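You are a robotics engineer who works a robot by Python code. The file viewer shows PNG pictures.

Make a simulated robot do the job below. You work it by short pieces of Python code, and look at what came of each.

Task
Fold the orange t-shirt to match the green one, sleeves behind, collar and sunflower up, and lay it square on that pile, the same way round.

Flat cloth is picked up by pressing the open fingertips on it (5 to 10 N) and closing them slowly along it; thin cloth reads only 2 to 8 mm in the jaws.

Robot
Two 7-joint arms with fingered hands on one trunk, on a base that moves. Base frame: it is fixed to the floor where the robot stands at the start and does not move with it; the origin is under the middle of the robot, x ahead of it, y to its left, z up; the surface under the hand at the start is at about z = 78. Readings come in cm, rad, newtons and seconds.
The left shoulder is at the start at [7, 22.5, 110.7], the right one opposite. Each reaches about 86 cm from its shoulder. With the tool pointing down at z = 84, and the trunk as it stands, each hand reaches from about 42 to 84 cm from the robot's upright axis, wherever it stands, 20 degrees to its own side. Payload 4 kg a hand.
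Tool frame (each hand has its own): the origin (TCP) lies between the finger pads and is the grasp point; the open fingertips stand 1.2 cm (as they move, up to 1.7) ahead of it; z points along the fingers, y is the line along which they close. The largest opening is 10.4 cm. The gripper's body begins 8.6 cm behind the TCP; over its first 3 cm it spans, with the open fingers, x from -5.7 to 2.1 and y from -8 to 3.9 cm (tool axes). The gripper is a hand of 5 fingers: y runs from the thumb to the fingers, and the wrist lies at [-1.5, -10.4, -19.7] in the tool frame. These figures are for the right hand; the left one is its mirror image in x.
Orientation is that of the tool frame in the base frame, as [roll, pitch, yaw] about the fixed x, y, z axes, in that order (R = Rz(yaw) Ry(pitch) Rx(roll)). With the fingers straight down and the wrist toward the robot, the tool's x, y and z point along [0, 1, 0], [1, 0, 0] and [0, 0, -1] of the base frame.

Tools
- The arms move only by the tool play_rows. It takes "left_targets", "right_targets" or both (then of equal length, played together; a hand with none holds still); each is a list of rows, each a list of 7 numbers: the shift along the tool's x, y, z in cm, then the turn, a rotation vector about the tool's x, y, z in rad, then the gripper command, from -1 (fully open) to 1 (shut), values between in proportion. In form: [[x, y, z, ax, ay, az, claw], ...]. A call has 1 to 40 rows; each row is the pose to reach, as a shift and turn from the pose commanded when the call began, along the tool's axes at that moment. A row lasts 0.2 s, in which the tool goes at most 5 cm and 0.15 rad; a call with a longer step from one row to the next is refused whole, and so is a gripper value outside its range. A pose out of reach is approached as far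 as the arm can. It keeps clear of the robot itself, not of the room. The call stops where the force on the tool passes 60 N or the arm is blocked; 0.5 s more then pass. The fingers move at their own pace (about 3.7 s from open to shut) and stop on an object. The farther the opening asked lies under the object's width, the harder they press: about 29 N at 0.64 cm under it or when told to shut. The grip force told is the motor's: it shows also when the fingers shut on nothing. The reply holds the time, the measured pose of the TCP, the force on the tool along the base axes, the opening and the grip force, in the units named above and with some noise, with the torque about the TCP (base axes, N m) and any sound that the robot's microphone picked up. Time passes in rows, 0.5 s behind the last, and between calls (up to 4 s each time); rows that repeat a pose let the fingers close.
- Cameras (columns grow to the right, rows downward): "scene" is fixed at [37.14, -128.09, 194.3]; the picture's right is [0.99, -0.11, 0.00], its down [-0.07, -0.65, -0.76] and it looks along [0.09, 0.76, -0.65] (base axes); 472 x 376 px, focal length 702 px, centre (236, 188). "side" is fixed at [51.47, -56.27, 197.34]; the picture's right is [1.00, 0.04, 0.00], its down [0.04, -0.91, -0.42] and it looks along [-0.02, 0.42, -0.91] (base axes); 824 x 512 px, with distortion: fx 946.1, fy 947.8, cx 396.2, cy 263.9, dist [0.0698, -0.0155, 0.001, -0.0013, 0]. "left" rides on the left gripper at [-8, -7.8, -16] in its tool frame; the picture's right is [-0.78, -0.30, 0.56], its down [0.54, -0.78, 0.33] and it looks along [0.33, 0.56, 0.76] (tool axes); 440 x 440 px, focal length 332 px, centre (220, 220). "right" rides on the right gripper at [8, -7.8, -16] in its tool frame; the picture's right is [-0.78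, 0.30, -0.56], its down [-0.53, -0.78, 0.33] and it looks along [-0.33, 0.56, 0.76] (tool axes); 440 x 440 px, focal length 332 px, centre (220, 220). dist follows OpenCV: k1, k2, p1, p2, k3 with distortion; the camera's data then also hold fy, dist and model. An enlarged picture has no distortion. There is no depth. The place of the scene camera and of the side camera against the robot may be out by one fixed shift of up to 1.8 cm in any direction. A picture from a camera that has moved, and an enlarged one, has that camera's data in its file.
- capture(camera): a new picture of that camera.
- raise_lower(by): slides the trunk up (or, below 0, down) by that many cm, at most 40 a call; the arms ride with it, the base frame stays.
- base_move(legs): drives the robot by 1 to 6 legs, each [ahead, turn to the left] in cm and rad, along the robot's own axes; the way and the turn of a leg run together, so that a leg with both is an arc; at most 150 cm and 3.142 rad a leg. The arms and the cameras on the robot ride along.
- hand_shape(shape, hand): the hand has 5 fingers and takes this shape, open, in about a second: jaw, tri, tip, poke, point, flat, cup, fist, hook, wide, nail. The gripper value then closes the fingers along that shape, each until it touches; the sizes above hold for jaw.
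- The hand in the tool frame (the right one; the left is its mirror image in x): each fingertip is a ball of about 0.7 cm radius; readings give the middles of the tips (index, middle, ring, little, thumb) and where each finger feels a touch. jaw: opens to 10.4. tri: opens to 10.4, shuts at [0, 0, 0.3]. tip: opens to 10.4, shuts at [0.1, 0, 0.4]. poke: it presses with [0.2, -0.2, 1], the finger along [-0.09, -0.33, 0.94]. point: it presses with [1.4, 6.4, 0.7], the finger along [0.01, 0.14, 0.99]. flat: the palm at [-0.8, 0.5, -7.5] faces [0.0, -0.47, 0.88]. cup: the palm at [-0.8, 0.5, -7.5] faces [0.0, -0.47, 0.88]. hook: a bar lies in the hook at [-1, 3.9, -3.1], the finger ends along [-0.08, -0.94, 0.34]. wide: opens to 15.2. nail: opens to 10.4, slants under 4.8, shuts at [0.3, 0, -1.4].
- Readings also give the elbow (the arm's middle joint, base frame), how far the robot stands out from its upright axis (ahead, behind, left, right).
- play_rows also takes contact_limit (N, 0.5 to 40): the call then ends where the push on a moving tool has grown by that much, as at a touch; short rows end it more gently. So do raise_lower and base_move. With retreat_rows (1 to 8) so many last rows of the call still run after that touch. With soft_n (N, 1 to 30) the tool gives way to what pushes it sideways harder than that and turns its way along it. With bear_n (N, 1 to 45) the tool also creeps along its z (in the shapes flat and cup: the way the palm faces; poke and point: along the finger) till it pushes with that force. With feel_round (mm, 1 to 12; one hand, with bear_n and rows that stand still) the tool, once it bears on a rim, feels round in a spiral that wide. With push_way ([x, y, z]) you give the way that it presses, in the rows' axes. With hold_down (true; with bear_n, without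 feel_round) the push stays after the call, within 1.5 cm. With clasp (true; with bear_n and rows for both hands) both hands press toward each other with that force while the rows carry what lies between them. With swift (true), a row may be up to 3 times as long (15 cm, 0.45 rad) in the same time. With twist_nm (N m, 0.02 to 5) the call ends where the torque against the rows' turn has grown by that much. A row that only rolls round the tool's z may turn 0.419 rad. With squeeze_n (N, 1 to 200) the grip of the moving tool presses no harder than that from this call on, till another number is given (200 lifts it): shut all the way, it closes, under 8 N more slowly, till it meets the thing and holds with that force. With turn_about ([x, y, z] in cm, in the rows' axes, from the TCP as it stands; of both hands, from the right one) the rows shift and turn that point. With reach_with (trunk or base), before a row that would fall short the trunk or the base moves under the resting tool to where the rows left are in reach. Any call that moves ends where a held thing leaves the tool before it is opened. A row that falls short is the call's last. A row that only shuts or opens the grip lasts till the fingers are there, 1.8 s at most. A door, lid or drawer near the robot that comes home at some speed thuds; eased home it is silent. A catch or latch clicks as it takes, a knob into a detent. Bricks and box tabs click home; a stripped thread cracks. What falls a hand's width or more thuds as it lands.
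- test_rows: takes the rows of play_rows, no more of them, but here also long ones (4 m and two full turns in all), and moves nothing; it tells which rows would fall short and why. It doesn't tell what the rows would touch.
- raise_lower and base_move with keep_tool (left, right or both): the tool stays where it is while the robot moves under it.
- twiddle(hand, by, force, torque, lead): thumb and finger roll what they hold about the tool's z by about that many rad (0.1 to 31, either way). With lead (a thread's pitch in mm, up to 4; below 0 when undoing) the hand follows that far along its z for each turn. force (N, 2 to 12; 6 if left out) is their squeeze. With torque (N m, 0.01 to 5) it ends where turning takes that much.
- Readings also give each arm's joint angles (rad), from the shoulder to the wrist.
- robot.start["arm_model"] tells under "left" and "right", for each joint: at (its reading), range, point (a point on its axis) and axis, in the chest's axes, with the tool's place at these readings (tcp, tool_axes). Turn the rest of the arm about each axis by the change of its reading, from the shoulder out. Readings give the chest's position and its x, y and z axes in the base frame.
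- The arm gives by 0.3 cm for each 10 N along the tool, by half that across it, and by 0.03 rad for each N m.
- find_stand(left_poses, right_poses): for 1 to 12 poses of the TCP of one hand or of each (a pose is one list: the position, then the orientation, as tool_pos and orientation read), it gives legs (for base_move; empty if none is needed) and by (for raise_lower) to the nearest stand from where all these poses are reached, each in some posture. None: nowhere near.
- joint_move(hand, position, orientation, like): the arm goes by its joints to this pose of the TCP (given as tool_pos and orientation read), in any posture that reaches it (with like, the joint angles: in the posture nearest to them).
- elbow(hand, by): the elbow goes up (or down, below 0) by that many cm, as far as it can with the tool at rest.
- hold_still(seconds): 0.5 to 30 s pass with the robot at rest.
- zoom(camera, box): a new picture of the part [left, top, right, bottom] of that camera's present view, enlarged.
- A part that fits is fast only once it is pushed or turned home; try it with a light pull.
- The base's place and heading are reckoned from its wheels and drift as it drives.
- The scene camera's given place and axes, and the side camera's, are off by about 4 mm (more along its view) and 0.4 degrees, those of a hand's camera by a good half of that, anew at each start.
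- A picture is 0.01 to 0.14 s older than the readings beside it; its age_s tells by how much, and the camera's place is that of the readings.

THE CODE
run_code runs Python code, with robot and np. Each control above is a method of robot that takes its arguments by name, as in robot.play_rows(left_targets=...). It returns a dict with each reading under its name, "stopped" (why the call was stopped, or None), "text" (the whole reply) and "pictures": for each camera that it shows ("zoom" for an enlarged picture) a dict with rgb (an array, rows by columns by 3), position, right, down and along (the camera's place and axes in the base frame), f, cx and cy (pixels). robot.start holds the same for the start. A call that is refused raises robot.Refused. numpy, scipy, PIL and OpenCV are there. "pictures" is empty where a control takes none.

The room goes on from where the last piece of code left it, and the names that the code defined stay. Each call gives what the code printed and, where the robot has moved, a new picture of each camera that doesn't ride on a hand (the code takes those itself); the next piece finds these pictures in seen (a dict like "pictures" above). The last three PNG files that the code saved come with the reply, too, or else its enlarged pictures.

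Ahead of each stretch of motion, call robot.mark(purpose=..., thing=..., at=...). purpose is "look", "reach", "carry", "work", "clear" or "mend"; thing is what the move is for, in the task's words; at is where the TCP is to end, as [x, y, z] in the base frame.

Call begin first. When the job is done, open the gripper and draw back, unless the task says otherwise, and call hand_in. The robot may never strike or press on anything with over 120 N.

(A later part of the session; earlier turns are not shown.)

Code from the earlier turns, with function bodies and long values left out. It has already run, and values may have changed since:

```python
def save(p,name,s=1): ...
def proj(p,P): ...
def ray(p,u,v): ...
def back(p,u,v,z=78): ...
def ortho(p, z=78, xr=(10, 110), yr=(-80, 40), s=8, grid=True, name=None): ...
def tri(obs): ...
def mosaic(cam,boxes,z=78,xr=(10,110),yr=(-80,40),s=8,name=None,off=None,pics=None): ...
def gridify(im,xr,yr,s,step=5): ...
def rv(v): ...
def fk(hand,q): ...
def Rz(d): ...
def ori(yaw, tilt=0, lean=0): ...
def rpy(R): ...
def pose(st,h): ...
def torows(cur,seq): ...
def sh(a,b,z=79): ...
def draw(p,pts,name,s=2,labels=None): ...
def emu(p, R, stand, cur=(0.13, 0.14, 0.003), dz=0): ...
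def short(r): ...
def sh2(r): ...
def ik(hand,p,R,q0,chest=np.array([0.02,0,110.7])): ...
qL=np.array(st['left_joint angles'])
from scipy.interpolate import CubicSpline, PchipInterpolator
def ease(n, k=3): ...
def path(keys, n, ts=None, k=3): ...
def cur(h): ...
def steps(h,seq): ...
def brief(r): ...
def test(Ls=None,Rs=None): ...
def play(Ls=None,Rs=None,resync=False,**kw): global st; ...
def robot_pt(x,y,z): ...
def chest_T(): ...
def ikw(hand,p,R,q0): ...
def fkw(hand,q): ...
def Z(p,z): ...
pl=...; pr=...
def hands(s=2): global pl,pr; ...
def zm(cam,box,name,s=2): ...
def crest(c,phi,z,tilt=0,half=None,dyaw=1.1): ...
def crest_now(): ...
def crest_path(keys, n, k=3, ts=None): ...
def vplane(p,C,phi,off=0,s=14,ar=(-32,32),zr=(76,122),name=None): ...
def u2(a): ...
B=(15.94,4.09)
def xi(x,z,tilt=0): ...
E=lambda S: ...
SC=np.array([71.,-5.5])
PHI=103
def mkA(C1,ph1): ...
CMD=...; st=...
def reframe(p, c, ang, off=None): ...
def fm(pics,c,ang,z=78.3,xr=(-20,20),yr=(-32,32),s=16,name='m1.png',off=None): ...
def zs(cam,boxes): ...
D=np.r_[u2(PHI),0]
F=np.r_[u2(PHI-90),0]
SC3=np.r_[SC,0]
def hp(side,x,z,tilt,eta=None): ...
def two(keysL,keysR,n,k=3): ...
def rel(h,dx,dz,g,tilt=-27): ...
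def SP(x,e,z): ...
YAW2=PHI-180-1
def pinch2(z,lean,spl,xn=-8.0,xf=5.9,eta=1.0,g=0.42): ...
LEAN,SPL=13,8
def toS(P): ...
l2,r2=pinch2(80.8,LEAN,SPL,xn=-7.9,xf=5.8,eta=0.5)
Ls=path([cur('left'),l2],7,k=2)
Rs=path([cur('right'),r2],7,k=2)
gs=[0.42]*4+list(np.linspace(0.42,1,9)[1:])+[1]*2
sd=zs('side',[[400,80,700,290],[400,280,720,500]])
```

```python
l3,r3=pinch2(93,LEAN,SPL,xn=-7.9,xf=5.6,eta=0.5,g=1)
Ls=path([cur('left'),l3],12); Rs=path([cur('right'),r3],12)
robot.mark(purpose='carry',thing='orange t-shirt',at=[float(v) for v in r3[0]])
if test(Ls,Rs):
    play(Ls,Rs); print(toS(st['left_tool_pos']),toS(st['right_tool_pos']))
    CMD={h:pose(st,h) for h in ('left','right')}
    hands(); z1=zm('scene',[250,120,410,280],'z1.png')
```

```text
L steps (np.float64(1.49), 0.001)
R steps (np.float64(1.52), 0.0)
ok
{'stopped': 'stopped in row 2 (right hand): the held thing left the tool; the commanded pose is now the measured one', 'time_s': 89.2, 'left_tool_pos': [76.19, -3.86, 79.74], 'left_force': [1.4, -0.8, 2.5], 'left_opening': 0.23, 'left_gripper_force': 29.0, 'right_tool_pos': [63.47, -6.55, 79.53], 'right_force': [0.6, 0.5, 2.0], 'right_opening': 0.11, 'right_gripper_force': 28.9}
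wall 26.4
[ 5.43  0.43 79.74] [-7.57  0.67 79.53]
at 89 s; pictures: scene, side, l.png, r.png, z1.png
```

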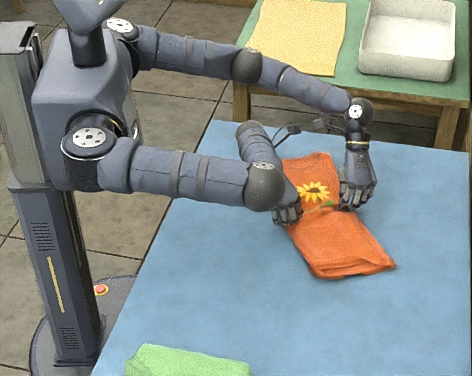

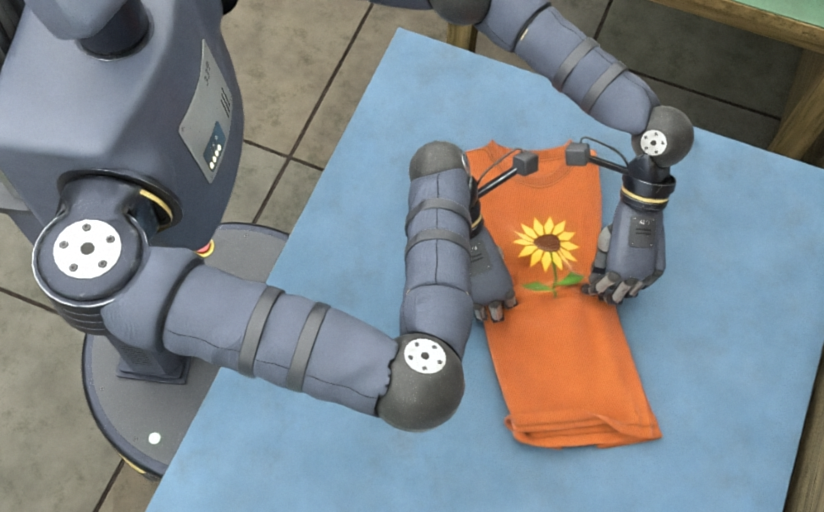

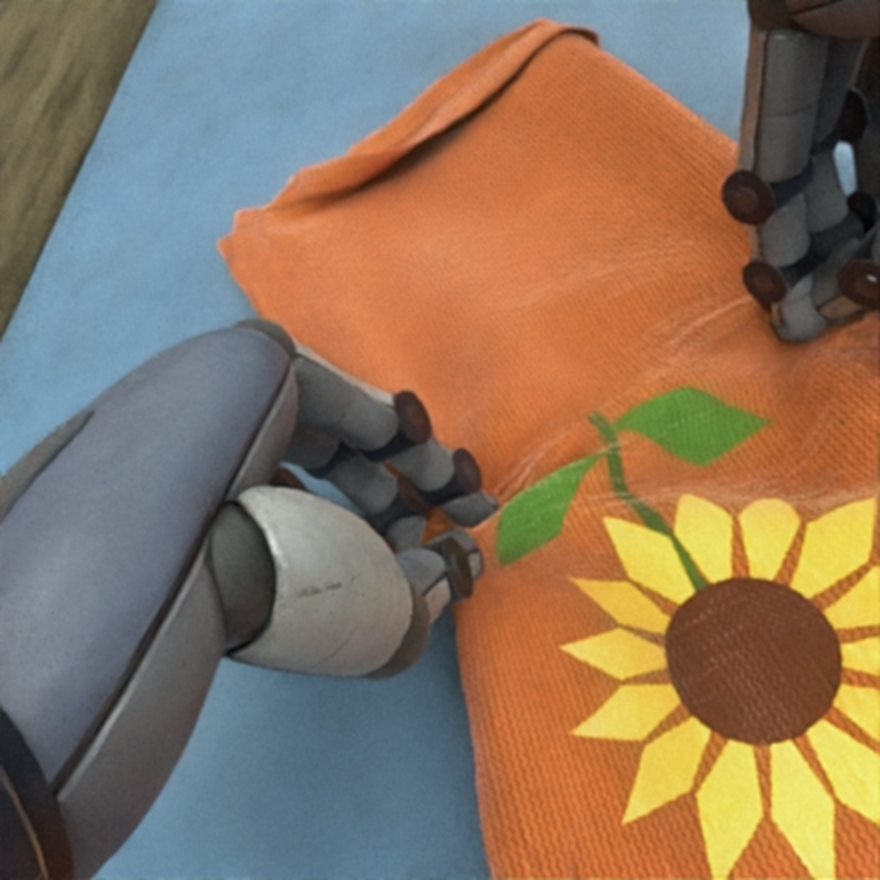

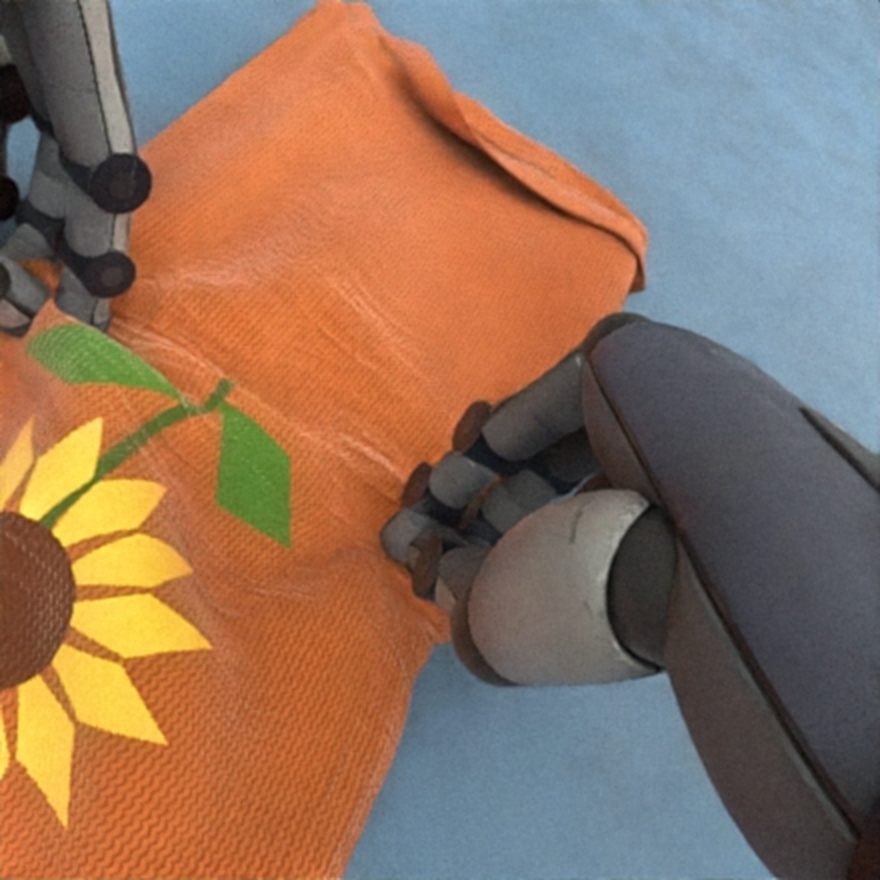

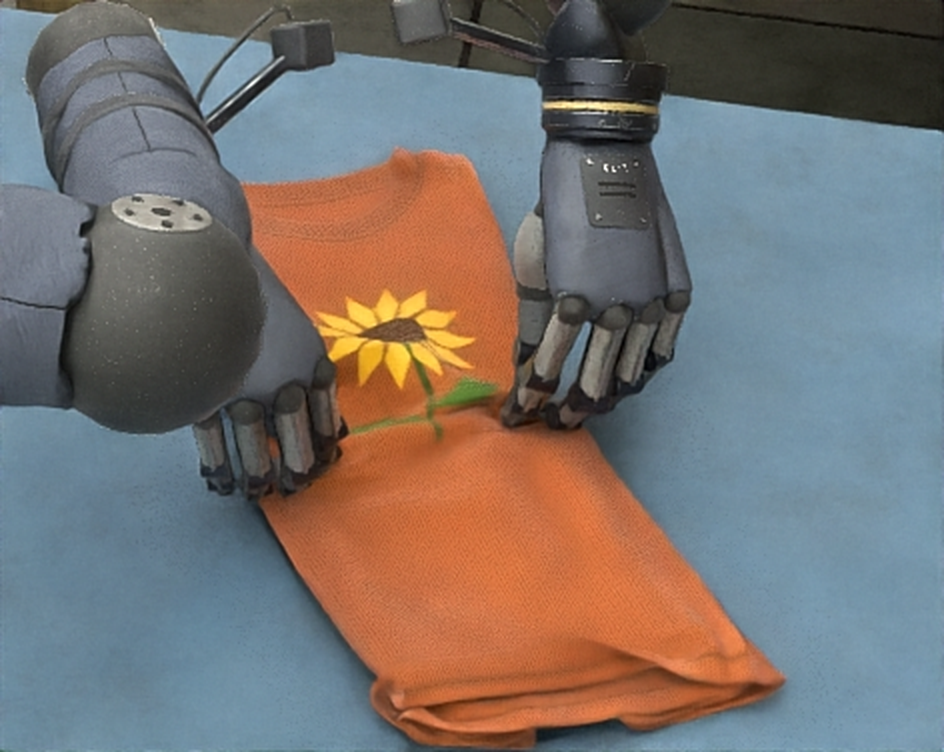

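```python
l3,r3=pinch2(83,LEAN,SPL,xn=-7.7,xf=5.5,eta=0.5,g=1)
Ls=path([cur('left'),l3],5,k=1); Rs=path([cur('right'),r3],5,k=1)
if test(Ls,Rs):
    play(Ls,Rs); print(toS(st['left_tool_pos']),toS(st['right_tool_pos']))
    hands(); z1=zm('scene',[250,130,410,280],'z1.png')
```

```text
L steps (np.float64(0.82), 0.002)
R steps (np.float64(0.87), 0.001)
ok
{'stopped': None, 'time_s': 90.6, 'left_tool_pos': [76.21, -3.83, 82.93], 'left_force': [1.9, -0.8, -1.3], 'left_opening': 0.23, 'left_gripper_force': 29.2, 'right_tool_pos': [63.38, -6.7, 82.97], 'right_force': [0.3, 0.9, 0.3], 'right_opening': 0.11, 'right_gripper_force': 3.0}
wall 21.0
[ 5.45  0.46 82.93] [-7.69  0.54 82.97]
at 91 s; pictures: scene, side, l.png, r.png, z1.png
```

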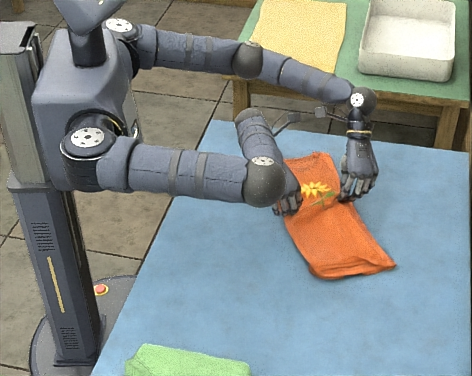

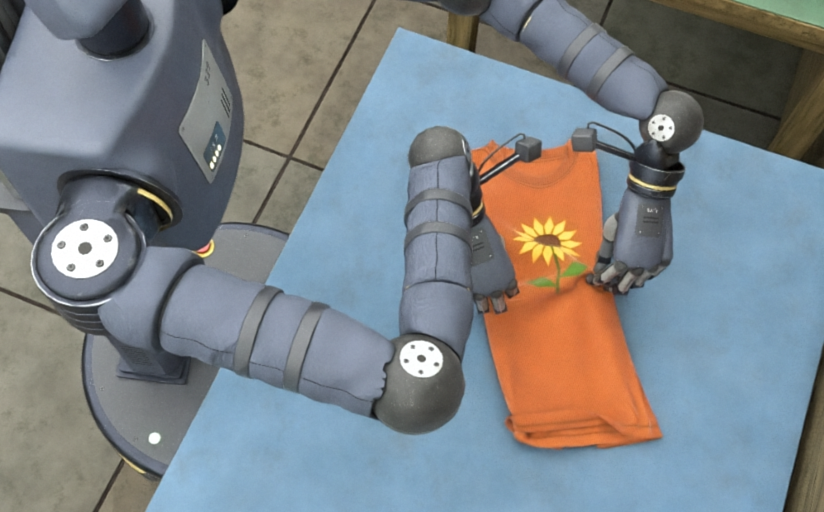

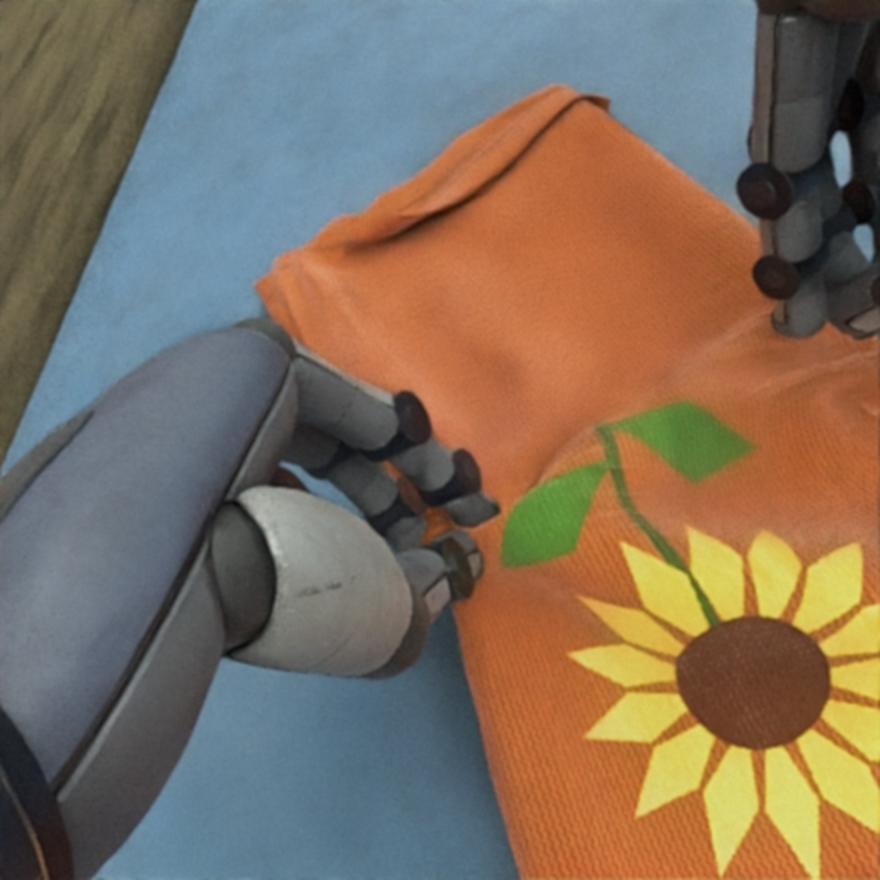

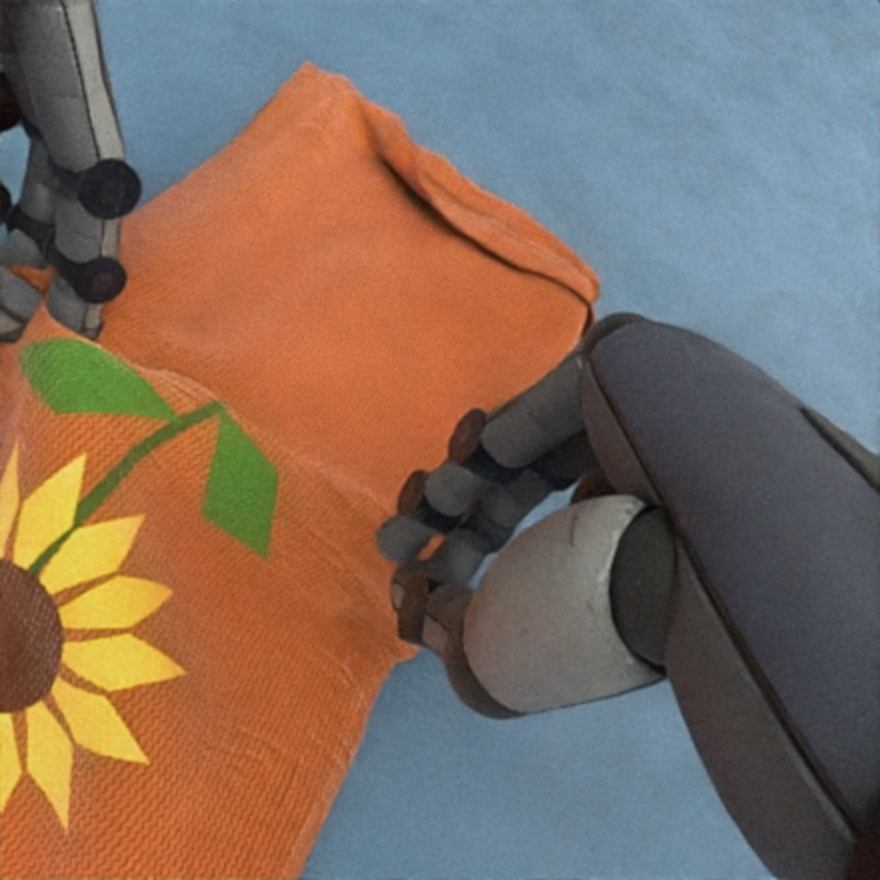

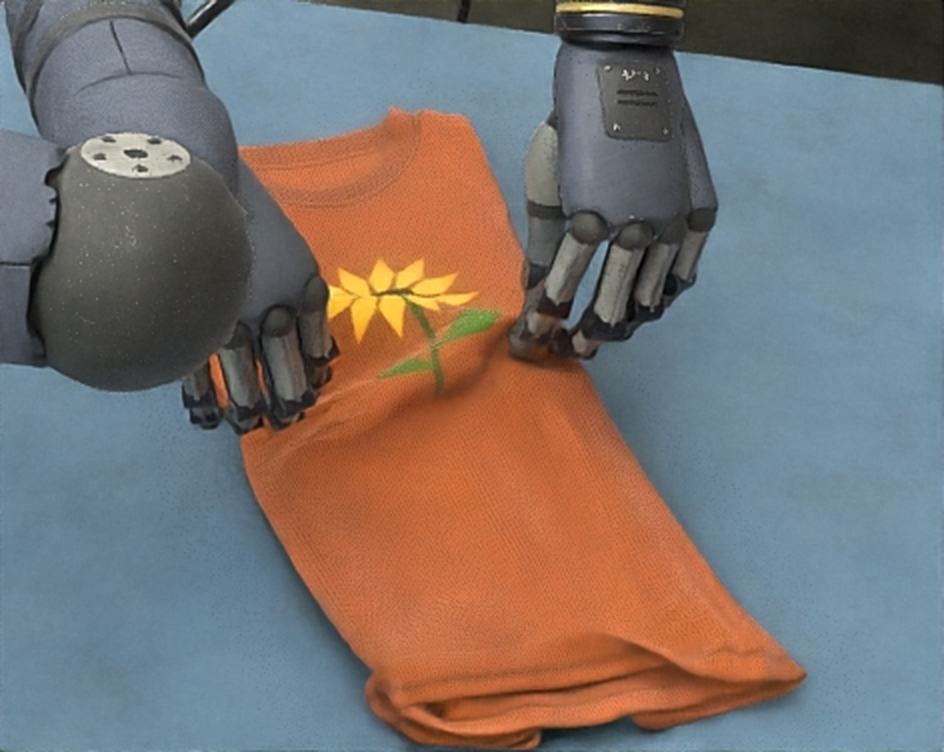

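```python
Rr=ori(YAW2+10,0,-5); g2=0.2
robot.mark(purpose='mend',thing='orange t-shirt',at=[float(v) for v in SP(-8.0,0.7,79.5)])
Rs=path([cur('right'),(SP(-8.0,0.7,82.6),Rr,g2)],7,k=1); Rs=[(p,R,g2) for p,R,g in Rs]
Rs+=[(SP(-8.0,0.7,z),Rr,g2) for z in (82.2,81.6,81.0,80.6)]
print('cam gap',np.linalg.norm((CMD['left'][0]+CMD['left'][1]@[-8.5,-8.7,-17.3])-(Rs[-1][0]+Rr@[8.5,-8.7,-17.3])))
if test(None,Rs):
    play(None,Rs)
    play(None,[cur('right')]*10,bear_n=8,resync=True); print(toS(st['right_tool_pos']),st['right_fingertips'])
    hands(); z1=zm('scene',[250,130,410,280],'z1.png')
```

```text
cam gap 5.983812452821868
R steps (np.float64(0.6), 0.024)
ok
{'stopped': None, 'time_s': 93.7, 'left_tool_pos': [76.23, -3.85, 82.91], 'left_force': [1.4, -1.0, -0.4], 'left_opening': 0.23, 'left_gripper_force': 28.7, 'right_tool_pos': [63.08, -6.64, 80.59], 'right_force': [-0.7, -0.5, 1.0], 'right_opening': 4.1, 'right_gripper_force': 0.0}
wall 36.3
{'stopped': None, 'time_s': 95.8, 'left_tool_pos': [76.17, -3.85, 82.95], 'left_force': [1.2, -1.2, -0.4], 'left_opening': 0.23, 'left_gripper_force': 29.0, 'right_tool_pos': [63.19, -6.62, 79.52], 'right_force': [-0.3, -0.4, 6.2], 'right_opening': 4.14, 'right_gripper_force': 0.0}
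wall 37.8
[-7.86  0.67 79.52] [[0.53, 2.77, 0.4], [-1.14, 2.74, 0.45], [-2.79, 2.8, -0.06], [-4.17, 3.1, -1.19], [0.01, -2.89, 0.32]]
at 96 s; pictures: scene, side, l.png, r.png, z1.png
```

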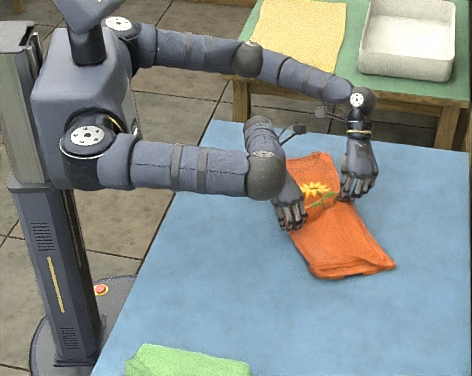

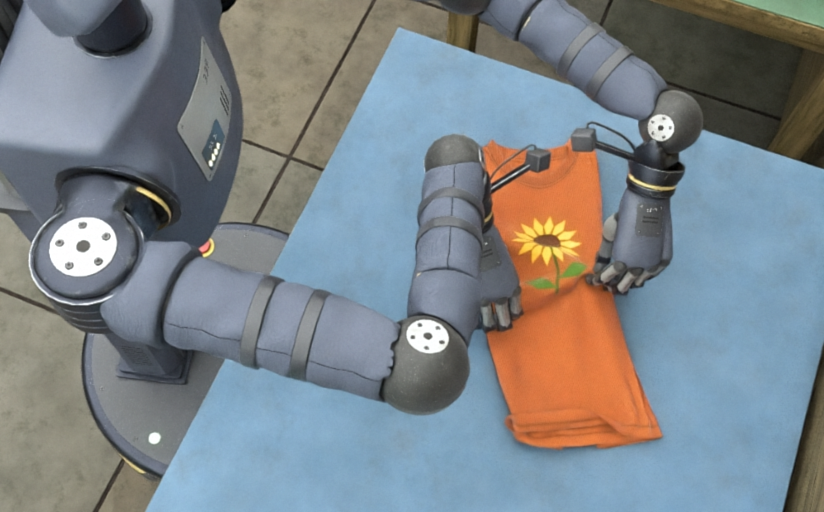

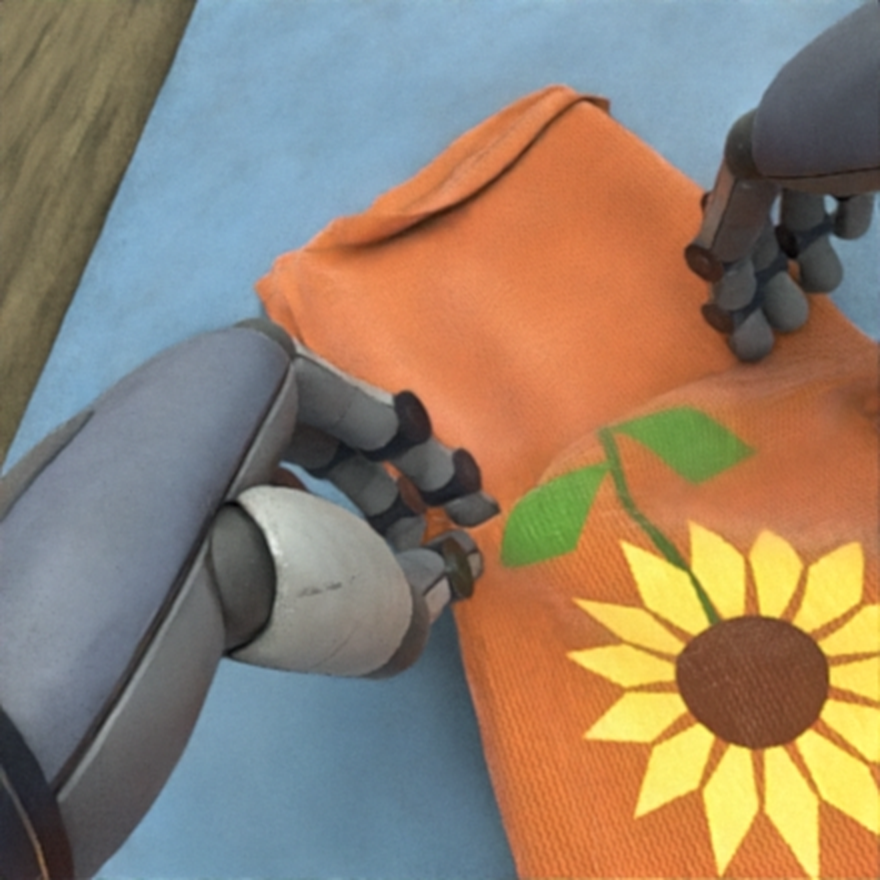

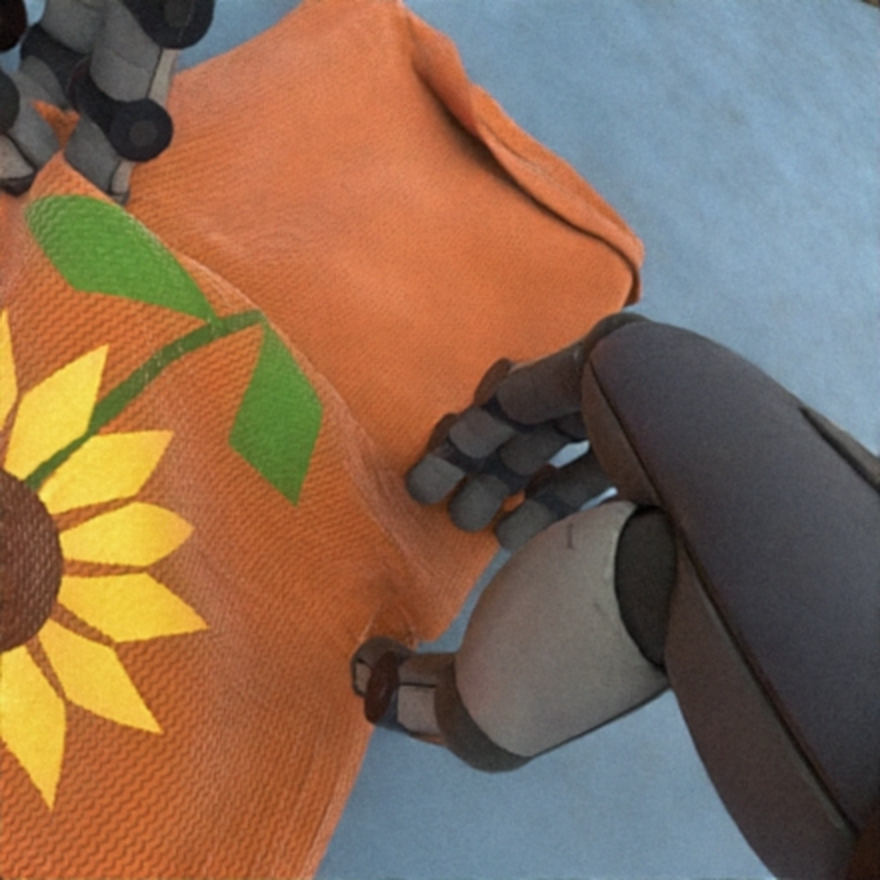

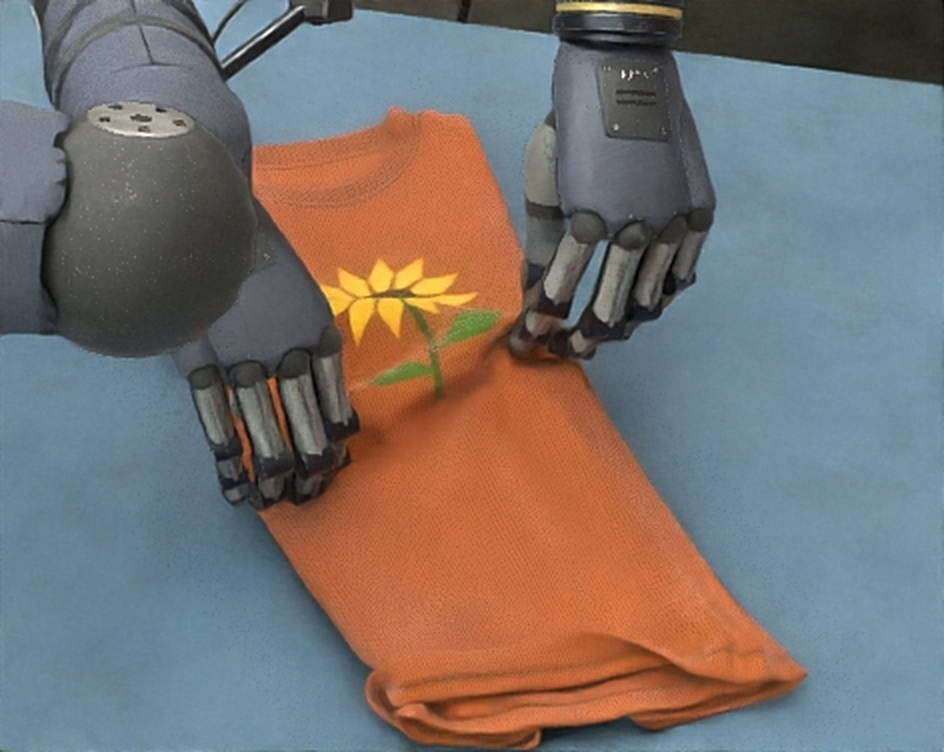

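```python
gs=[g2]*1+list(np.linspace(g2,1,11)[1:])+[1]*2
play(None,[(CMD['right'][0],CMD['right'][1],g) for g in gs],bear_n=7,resync=True)
print(toS(st['right_tool_pos']),st['right_fingertips'])
hands(); z1=zm('scene',[250,130,410,280],'z1.png')
```

```text
{'stopped': None, 'time_s': 100.2, 'left_tool_pos': [76.19, -3.84, 82.94], 'left_force': [0.8, -1.0, 0.0], 'left_opening': 0.23, 'left_gripper_force': 29.2, 'right_tool_pos': [63.23, -6.59, 79.43], 'right_force': [0.6, -0.6, 7.1], 'right_opening': 0.91, 'right_gripper_force': 29.0}
wall 104.9
[-7.82  0.69 79.43] [[0.4, 1.43, 0.5], [-0.95, 1.1, 0.24], [-2.81, 0.73, 0.01], [-4.3, 0.91, -1.17], [0.11, -0.38, 0.0]]
at 100 s; pictures: scene, side, l.png, r.png, z1.png
```

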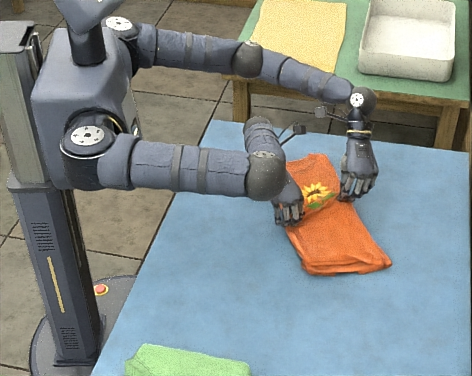

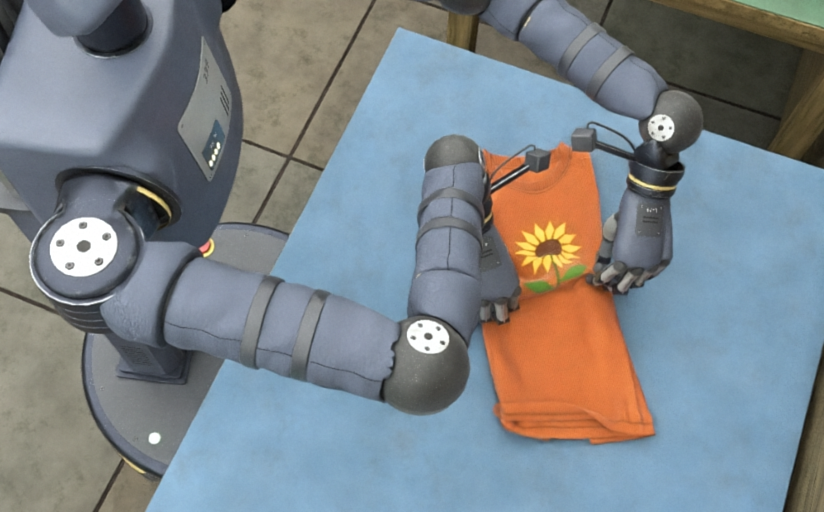

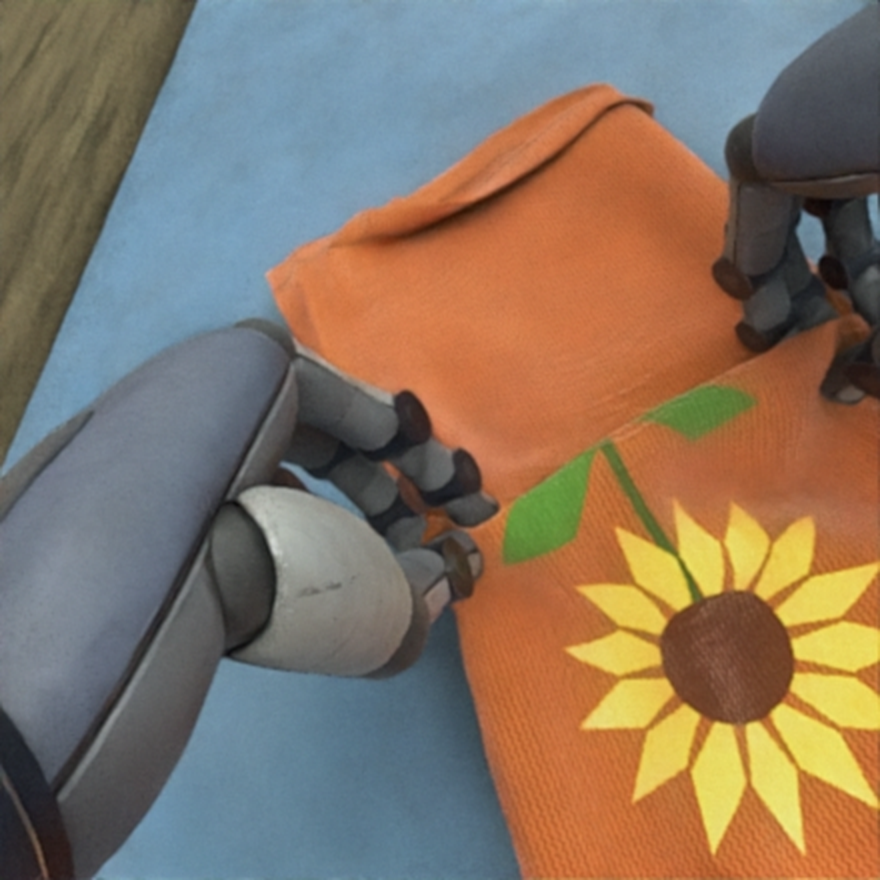

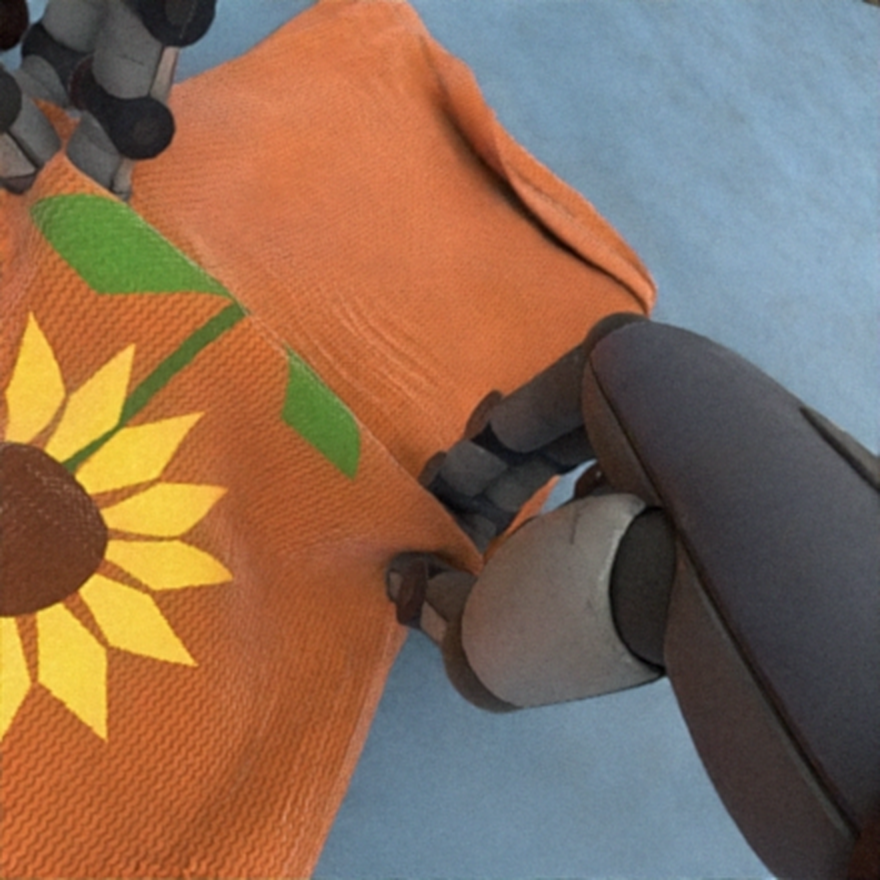

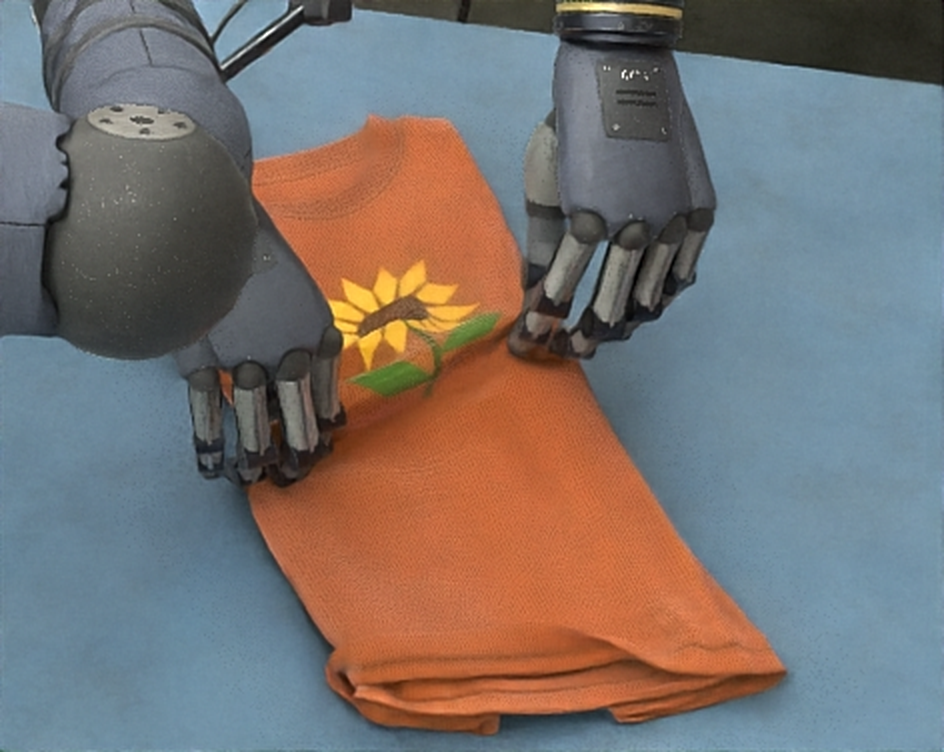

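```python
RL=ori(YAW2-SPL,0,LEAN+1); Rr=ori(YAW2+10,0,-7)
n=12
Ls=path([cur('left'),(SP(5.5,0.5,94),RL,1)],n); Rs=path([cur('right'),(SP(-7.8,0.7,93.2),Rr,1)],n)
robot.mark(purpose='carry',thing='orange t-shirt',at=[float(v) for v in Rs[-1][0]])
if test(Ls,Rs):
    play(Ls,Rs); print(toS(st['left_tool_pos']),toS(st['right_tool_pos']))
    CMD={h:pose(st,h) for h in ('left','right')}
    hands(); z1=zm('scene',[240,120,400,270],'z1.png')
```

```text
L steps (np.float64(1.22), 0.002)
R steps (np.float64(1.53), 0.004)
ok
right off by [-0.02 -0.07 -0.25]
{'stopped': None, 'time_s': 103.0, 'left_tool_pos': [76.19, -3.78, 93.92], 'left_force': [1.3, -0.2, 0.4], 'left_opening': 0.23, 'left_gripper_force': 28.3, 'right_tool_pos': [63.22, -6.64, 92.95], 'right_force': [-1.2, 0.8, 0.4], 'right_opening': 0.72, 'right_gripper_force': 28.7}
wall 58.7
[ 5.44  0.51 93.92] [-7.84  0.64 92.95]
at 103 s; pictures: scene, side, l.png, r.png, z1.png
```

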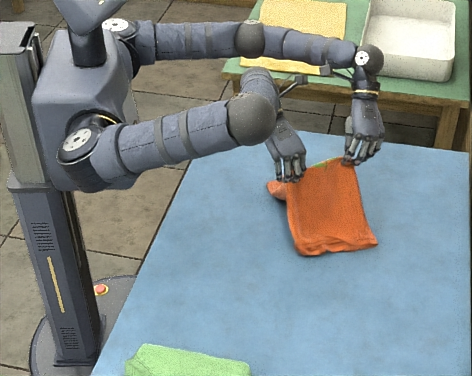

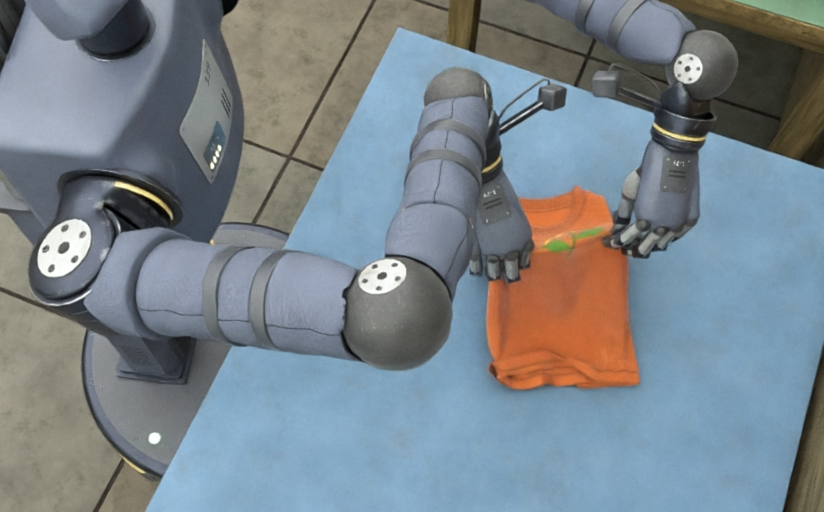

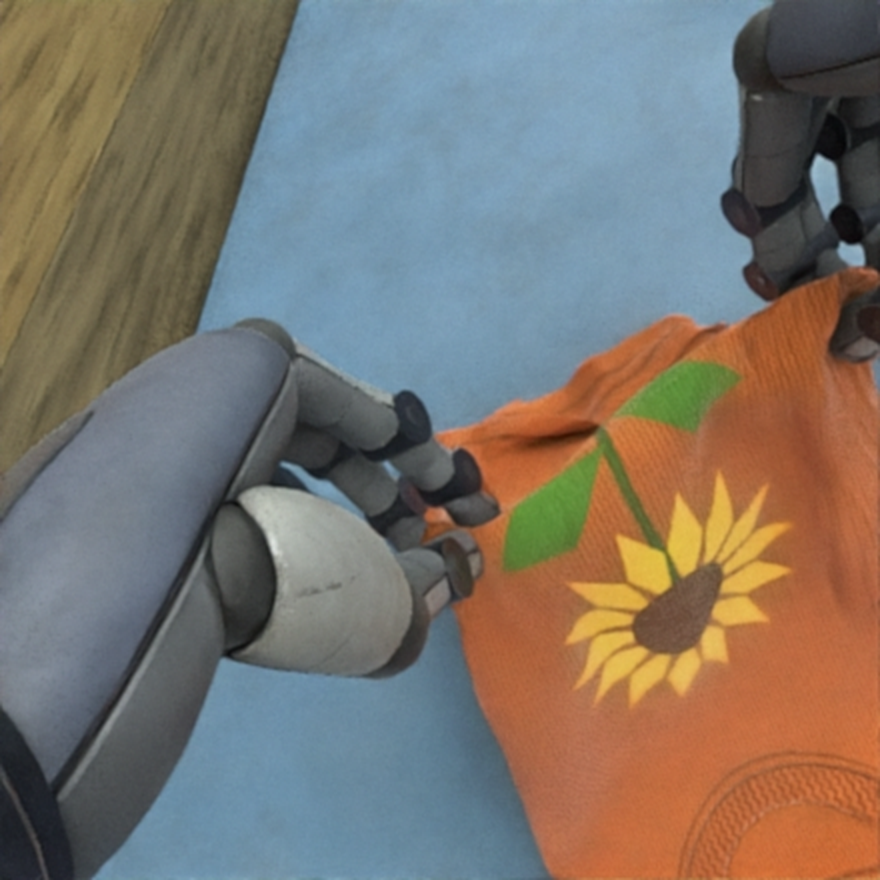

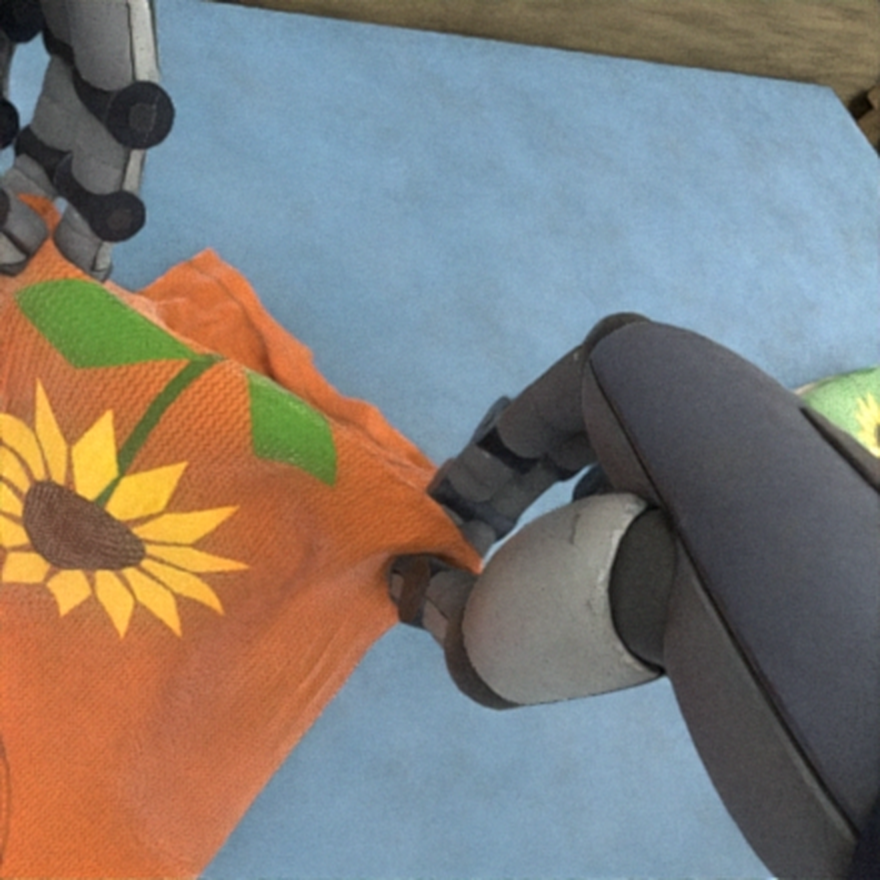

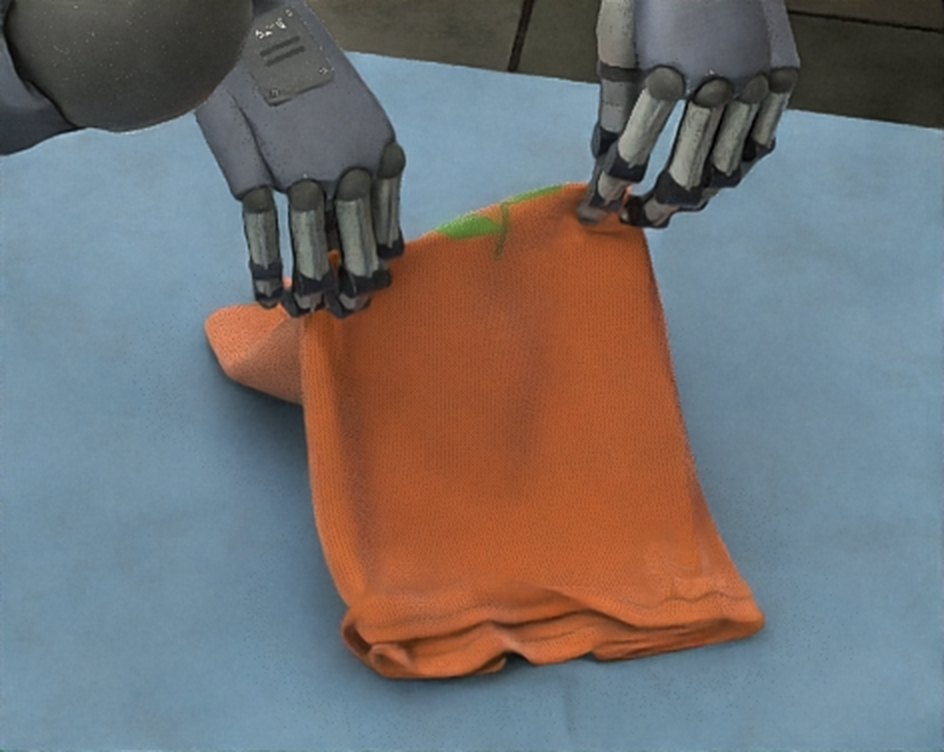

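```python
PSI0=YAW2+1
M0=(CMD['left'][0]+CMD['right'][0])/2
LOC={h:(Rz(-PSI0)@(CMD[h][0]-M0),Rz(-PSI0)@CMD[h][1]) for h in('left','right')}
print(M0,LOC['left'][0].round(2),LOC['right'][0].round(2))
def pk(x,y,z,psi,tilt=0):
    # package frame: x toward the fold side, tilt<0 turns the wrists forward over the fold
    A=Rz(psi)@rv([0,-np.radians(tilt),0])
    return [(np.array([x,y,z])+A@LOC[h][0],A@LOC[h][1],1.0) for h in('left','right')]
print(pk(0,0,0,0,-40)[1][1][:,2])
PF=np.array([44.4,-57.7]); PA=-19
def pp(p,z,tilt,q=0): return [*(PF+p*u2(PA)+q*u2(PA+90)),z,PA,tilt]
lay=[pp(-29,108,-5),pp(-24,104,-10),pp(-13,93.5,-25),pp(-2,83.5,-40)]
out=[]
for hd1 in (-75,-90,-105,-120):
  for dist in (10,15,20,26):
    pos=np.array(B)+dist*u2(hd1)
    if pos@u2(-20)>19.5: continue
    for hd in (-45,-55,-65,-75):
        stand=(pos[0],pos[1],hd); ms=[]; wr=[]
        ql,qr=qL.copy(),qL.copy()
        for k in lay:
            l,r=pk(*k)
            ql,e,mg,el=ik('left',*emu(l[0],l[1],stand),ql); ms.append(min(mg.min(),ql[3]-.4) if e<.05 else -1); wr.append(el[1][0])
            qr,e,mg,el=ik('right',*emu(r[0],r[1],stand),qr); ms.append(min(mg.min(),qr[3]-.4) if e<.05 else -1)
        out.append((round(min(ms),2),hd1,dist,hd,pos.round(1).tolist(),np.round(ms,2).tolist(),round(min(wr))))
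out.sort(key=lambda t:-t[0])
for o in out[:22]: print(o)
```

```text
[69.705 -5.21  93.435] [0.07 6.64 0.48] [-0.07 -6.64 -0.48]
[-0.65259959  0.11723117 -0.74857908]
(np.float64(0.3), -120, 15, -45, [8.4, -8.9], [0.3, 0.33, 0.41, 0.42, 0.67, 0.59, 0.72, 0.32], 21)
(np.float64(0.28), -105, 15, -55, [12.1, -10.4], [0.34, 0.35, 0.46, 0.44, 0.47, 0.61, 0.74, 0.28], 19)
(np.float64(0.24), -90, 15, -55, [15.9, -10.9], [0.24, 0.31, 0.37, 0.38, 0.45, 0.6, 0.74, 0.48], 17)
(np.float64(0.24), -120, 20, -45, [5.9, -13.2], [0.44, 0.24, 0.41, 0.34, 0.55, 0.62, 0.73, 0.4], 20)
(np.float64(0.23), -105, 15, -45, [12.1, -10.4], [0.23, 0.26, 0.34, 0.33, 0.62, 0.59, 0.74, 0.49], 17)
(np.float64(0.23), -105, 20, -55, [10.8, -15.2], [0.37, 0.23, 0.29, 0.32, 0.29, 0.63, 0.68, 0.48], 16)
(np.float64(0.19), -90, 10, -55, [15.9, -5.9], [0.19, 0.47, 0.32, 0.54, 0.64, 0.57, 0.74, 0.23], 21)
(np.float64(0.17), -120, 10, -45, [10.9, -4.6], [0.17, 0.45, 0.28, 0.53, 0.52, 0.57, 0.56, 0.18], 22)
(np.float64(0.16), -90, 15, -65, [15.9, -10.9], [0.31, 0.42, 0.29, 0.51, 0.3, 0.61, 0.6, 0.16], 19)
(np.float64(0.15), -120, 26, -45, [2.9, -18.4], [0.27, 0.15, 0.23, 0.27, 0.4, 0.64, 0.73, 0.44], 18)
(np.float64(0.13), -105, 20, -45, [10.8, -15.2], [0.33, 0.13, 0.39, 0.2, 0.44, 0.59, 0.74, 0.52], 15)
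(np.float64(0.11), -75, 10, -55, [18.5, -5.6], [0.11, 0.48, 0.24, 0.53, 0.58, 0.57, 0.74, 0.39], 20)
(np.float64(0.1), -105, 26, -55, [9.2, -21.0], [0.23, 0.1, 0.11, 0.2, 0.1, 0.65, 0.51, 0.5], 12)
(np.float64(0.01), -105, 26, -45, [9.2, -21.0], [0.29, 0.01, 0.19, 0.08, 0.24, 0.49, 0.67, 0.55], 12)
(np.float64(-0.02), -105, 20, -65, [10.8, -15.2], [0.27, 0.34, 0.19, 0.46, 0.15, 0.63, 0.53, -0.02], 17)
(-1, -75, 10, -45, [18.5, -5.6], [0.0, 0.27, 0.1, 0.43, 0.38, 0.37, 0.53, -1.0], 16)
(-1, -75, 10, -65, [18.5, -5.6], [0.23, 0.55, 0.38, 0.59, 0.51, 0.57, 0.73, -1.0], 23)
(-1, -75, 10, -75, [18.5, -5.6], [0.31, 0.58, 0.28, 0.6, 0.36, 0.55, 0.61, -1.0], 25)
(-1, -90, 10, -45, [15.9, -5.9], [0.07, 0.35, 0.17, 0.43, 0.44, 0.31, 0.56, -1.0], 18)
(-1, -90, 10, -65, [15.9, -5.9], [0.31, 0.57, 0.4, 0.6, 0.49, 0.57, 0.74, -1.0], 23)
(-1, -90, 10, -75, [15.9, -5.9], [0.31, 0.6, 0.3, 0.62, 0.34, 0.54, 0.63, -1.0], 25)
(-1, -90, 15, -45, [15.9, -10.9], [0.14, 0.24, 0.24, 0.27, 0.54, 0.34, 0.71, -1.0], 14)
at 103 s; pictures: none, as the robot has not moved
```

```python
def pk_path(keys,n,k=3,ts=None):
    K=np.array(keys,float)
    if ts is None:
        d=np.linalg.norm(np.diff(K[:,:3],axis=0),axis=1)+np.abs(np.diff(K[:,3]))*.2+np.abs(np.diff(K[:,4]))*.1
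        ts=np.r_[0,np.cumsum(d)]/d.sum()
    V=PchipInterpolator(ts,K)(np.clip(ease(n,k),0,1)); o=[pk(*v) for v in V]
    return [a[0] for a in o],[a[1] for a in o]
bx_,by_,th=st['robot x, y, heading']; hd=np.degrees(th)
carry=[*robot_pt(46,-2,108),hd+10,-8]
keys=[[*M0,PSI0,0],[M0[0]-1,M0[1],101,PSI0+4,0],[M0[0]-3.5,M0[1]+1,106.5,PSI0+30,-2],carry]
La,Ra=pk_path(keys,26,k=4)
for S2 in [(13.5,-9.8,-55),(14.7,-9.5,-57),(12.1,-10.4,-55)]:
    c2=Rz(S2[2])@np.array([46,-2,108.])+[S2[0],S2[1],0]
    k2=[[*c2,S2[2]+10,-8],pp(-27,107,-20),pp(-24,104,-22),pp(-13,93.5,-30),pp(-2,83.5,-40)]
    Lb,Rb=pk_path(k2,14,k=1)
    E=lambda S:[emu(p,R,S2,cur=(bx_,by_,th))+(g,) for p,R,g in S]
    print(S2); test(La+E(Lb),Ra+E(Rb))
```

```text
(13.5, -9.8, -55)
L steps (np.float64(7.31), 0.138)
R steps (np.float64(5.97), 0.138)
ok
(14.7, -9.5, -57)
L steps (np.float64(7.3), 0.147)
R steps (np.float64(5.87), 0.147)
ok
(12.1, -10.4, -55)
L steps (np.float64(6.99), 0.142)
R steps (np.float64(5.59), 0.142)
ok
at 103 s; pictures: scene, side
```

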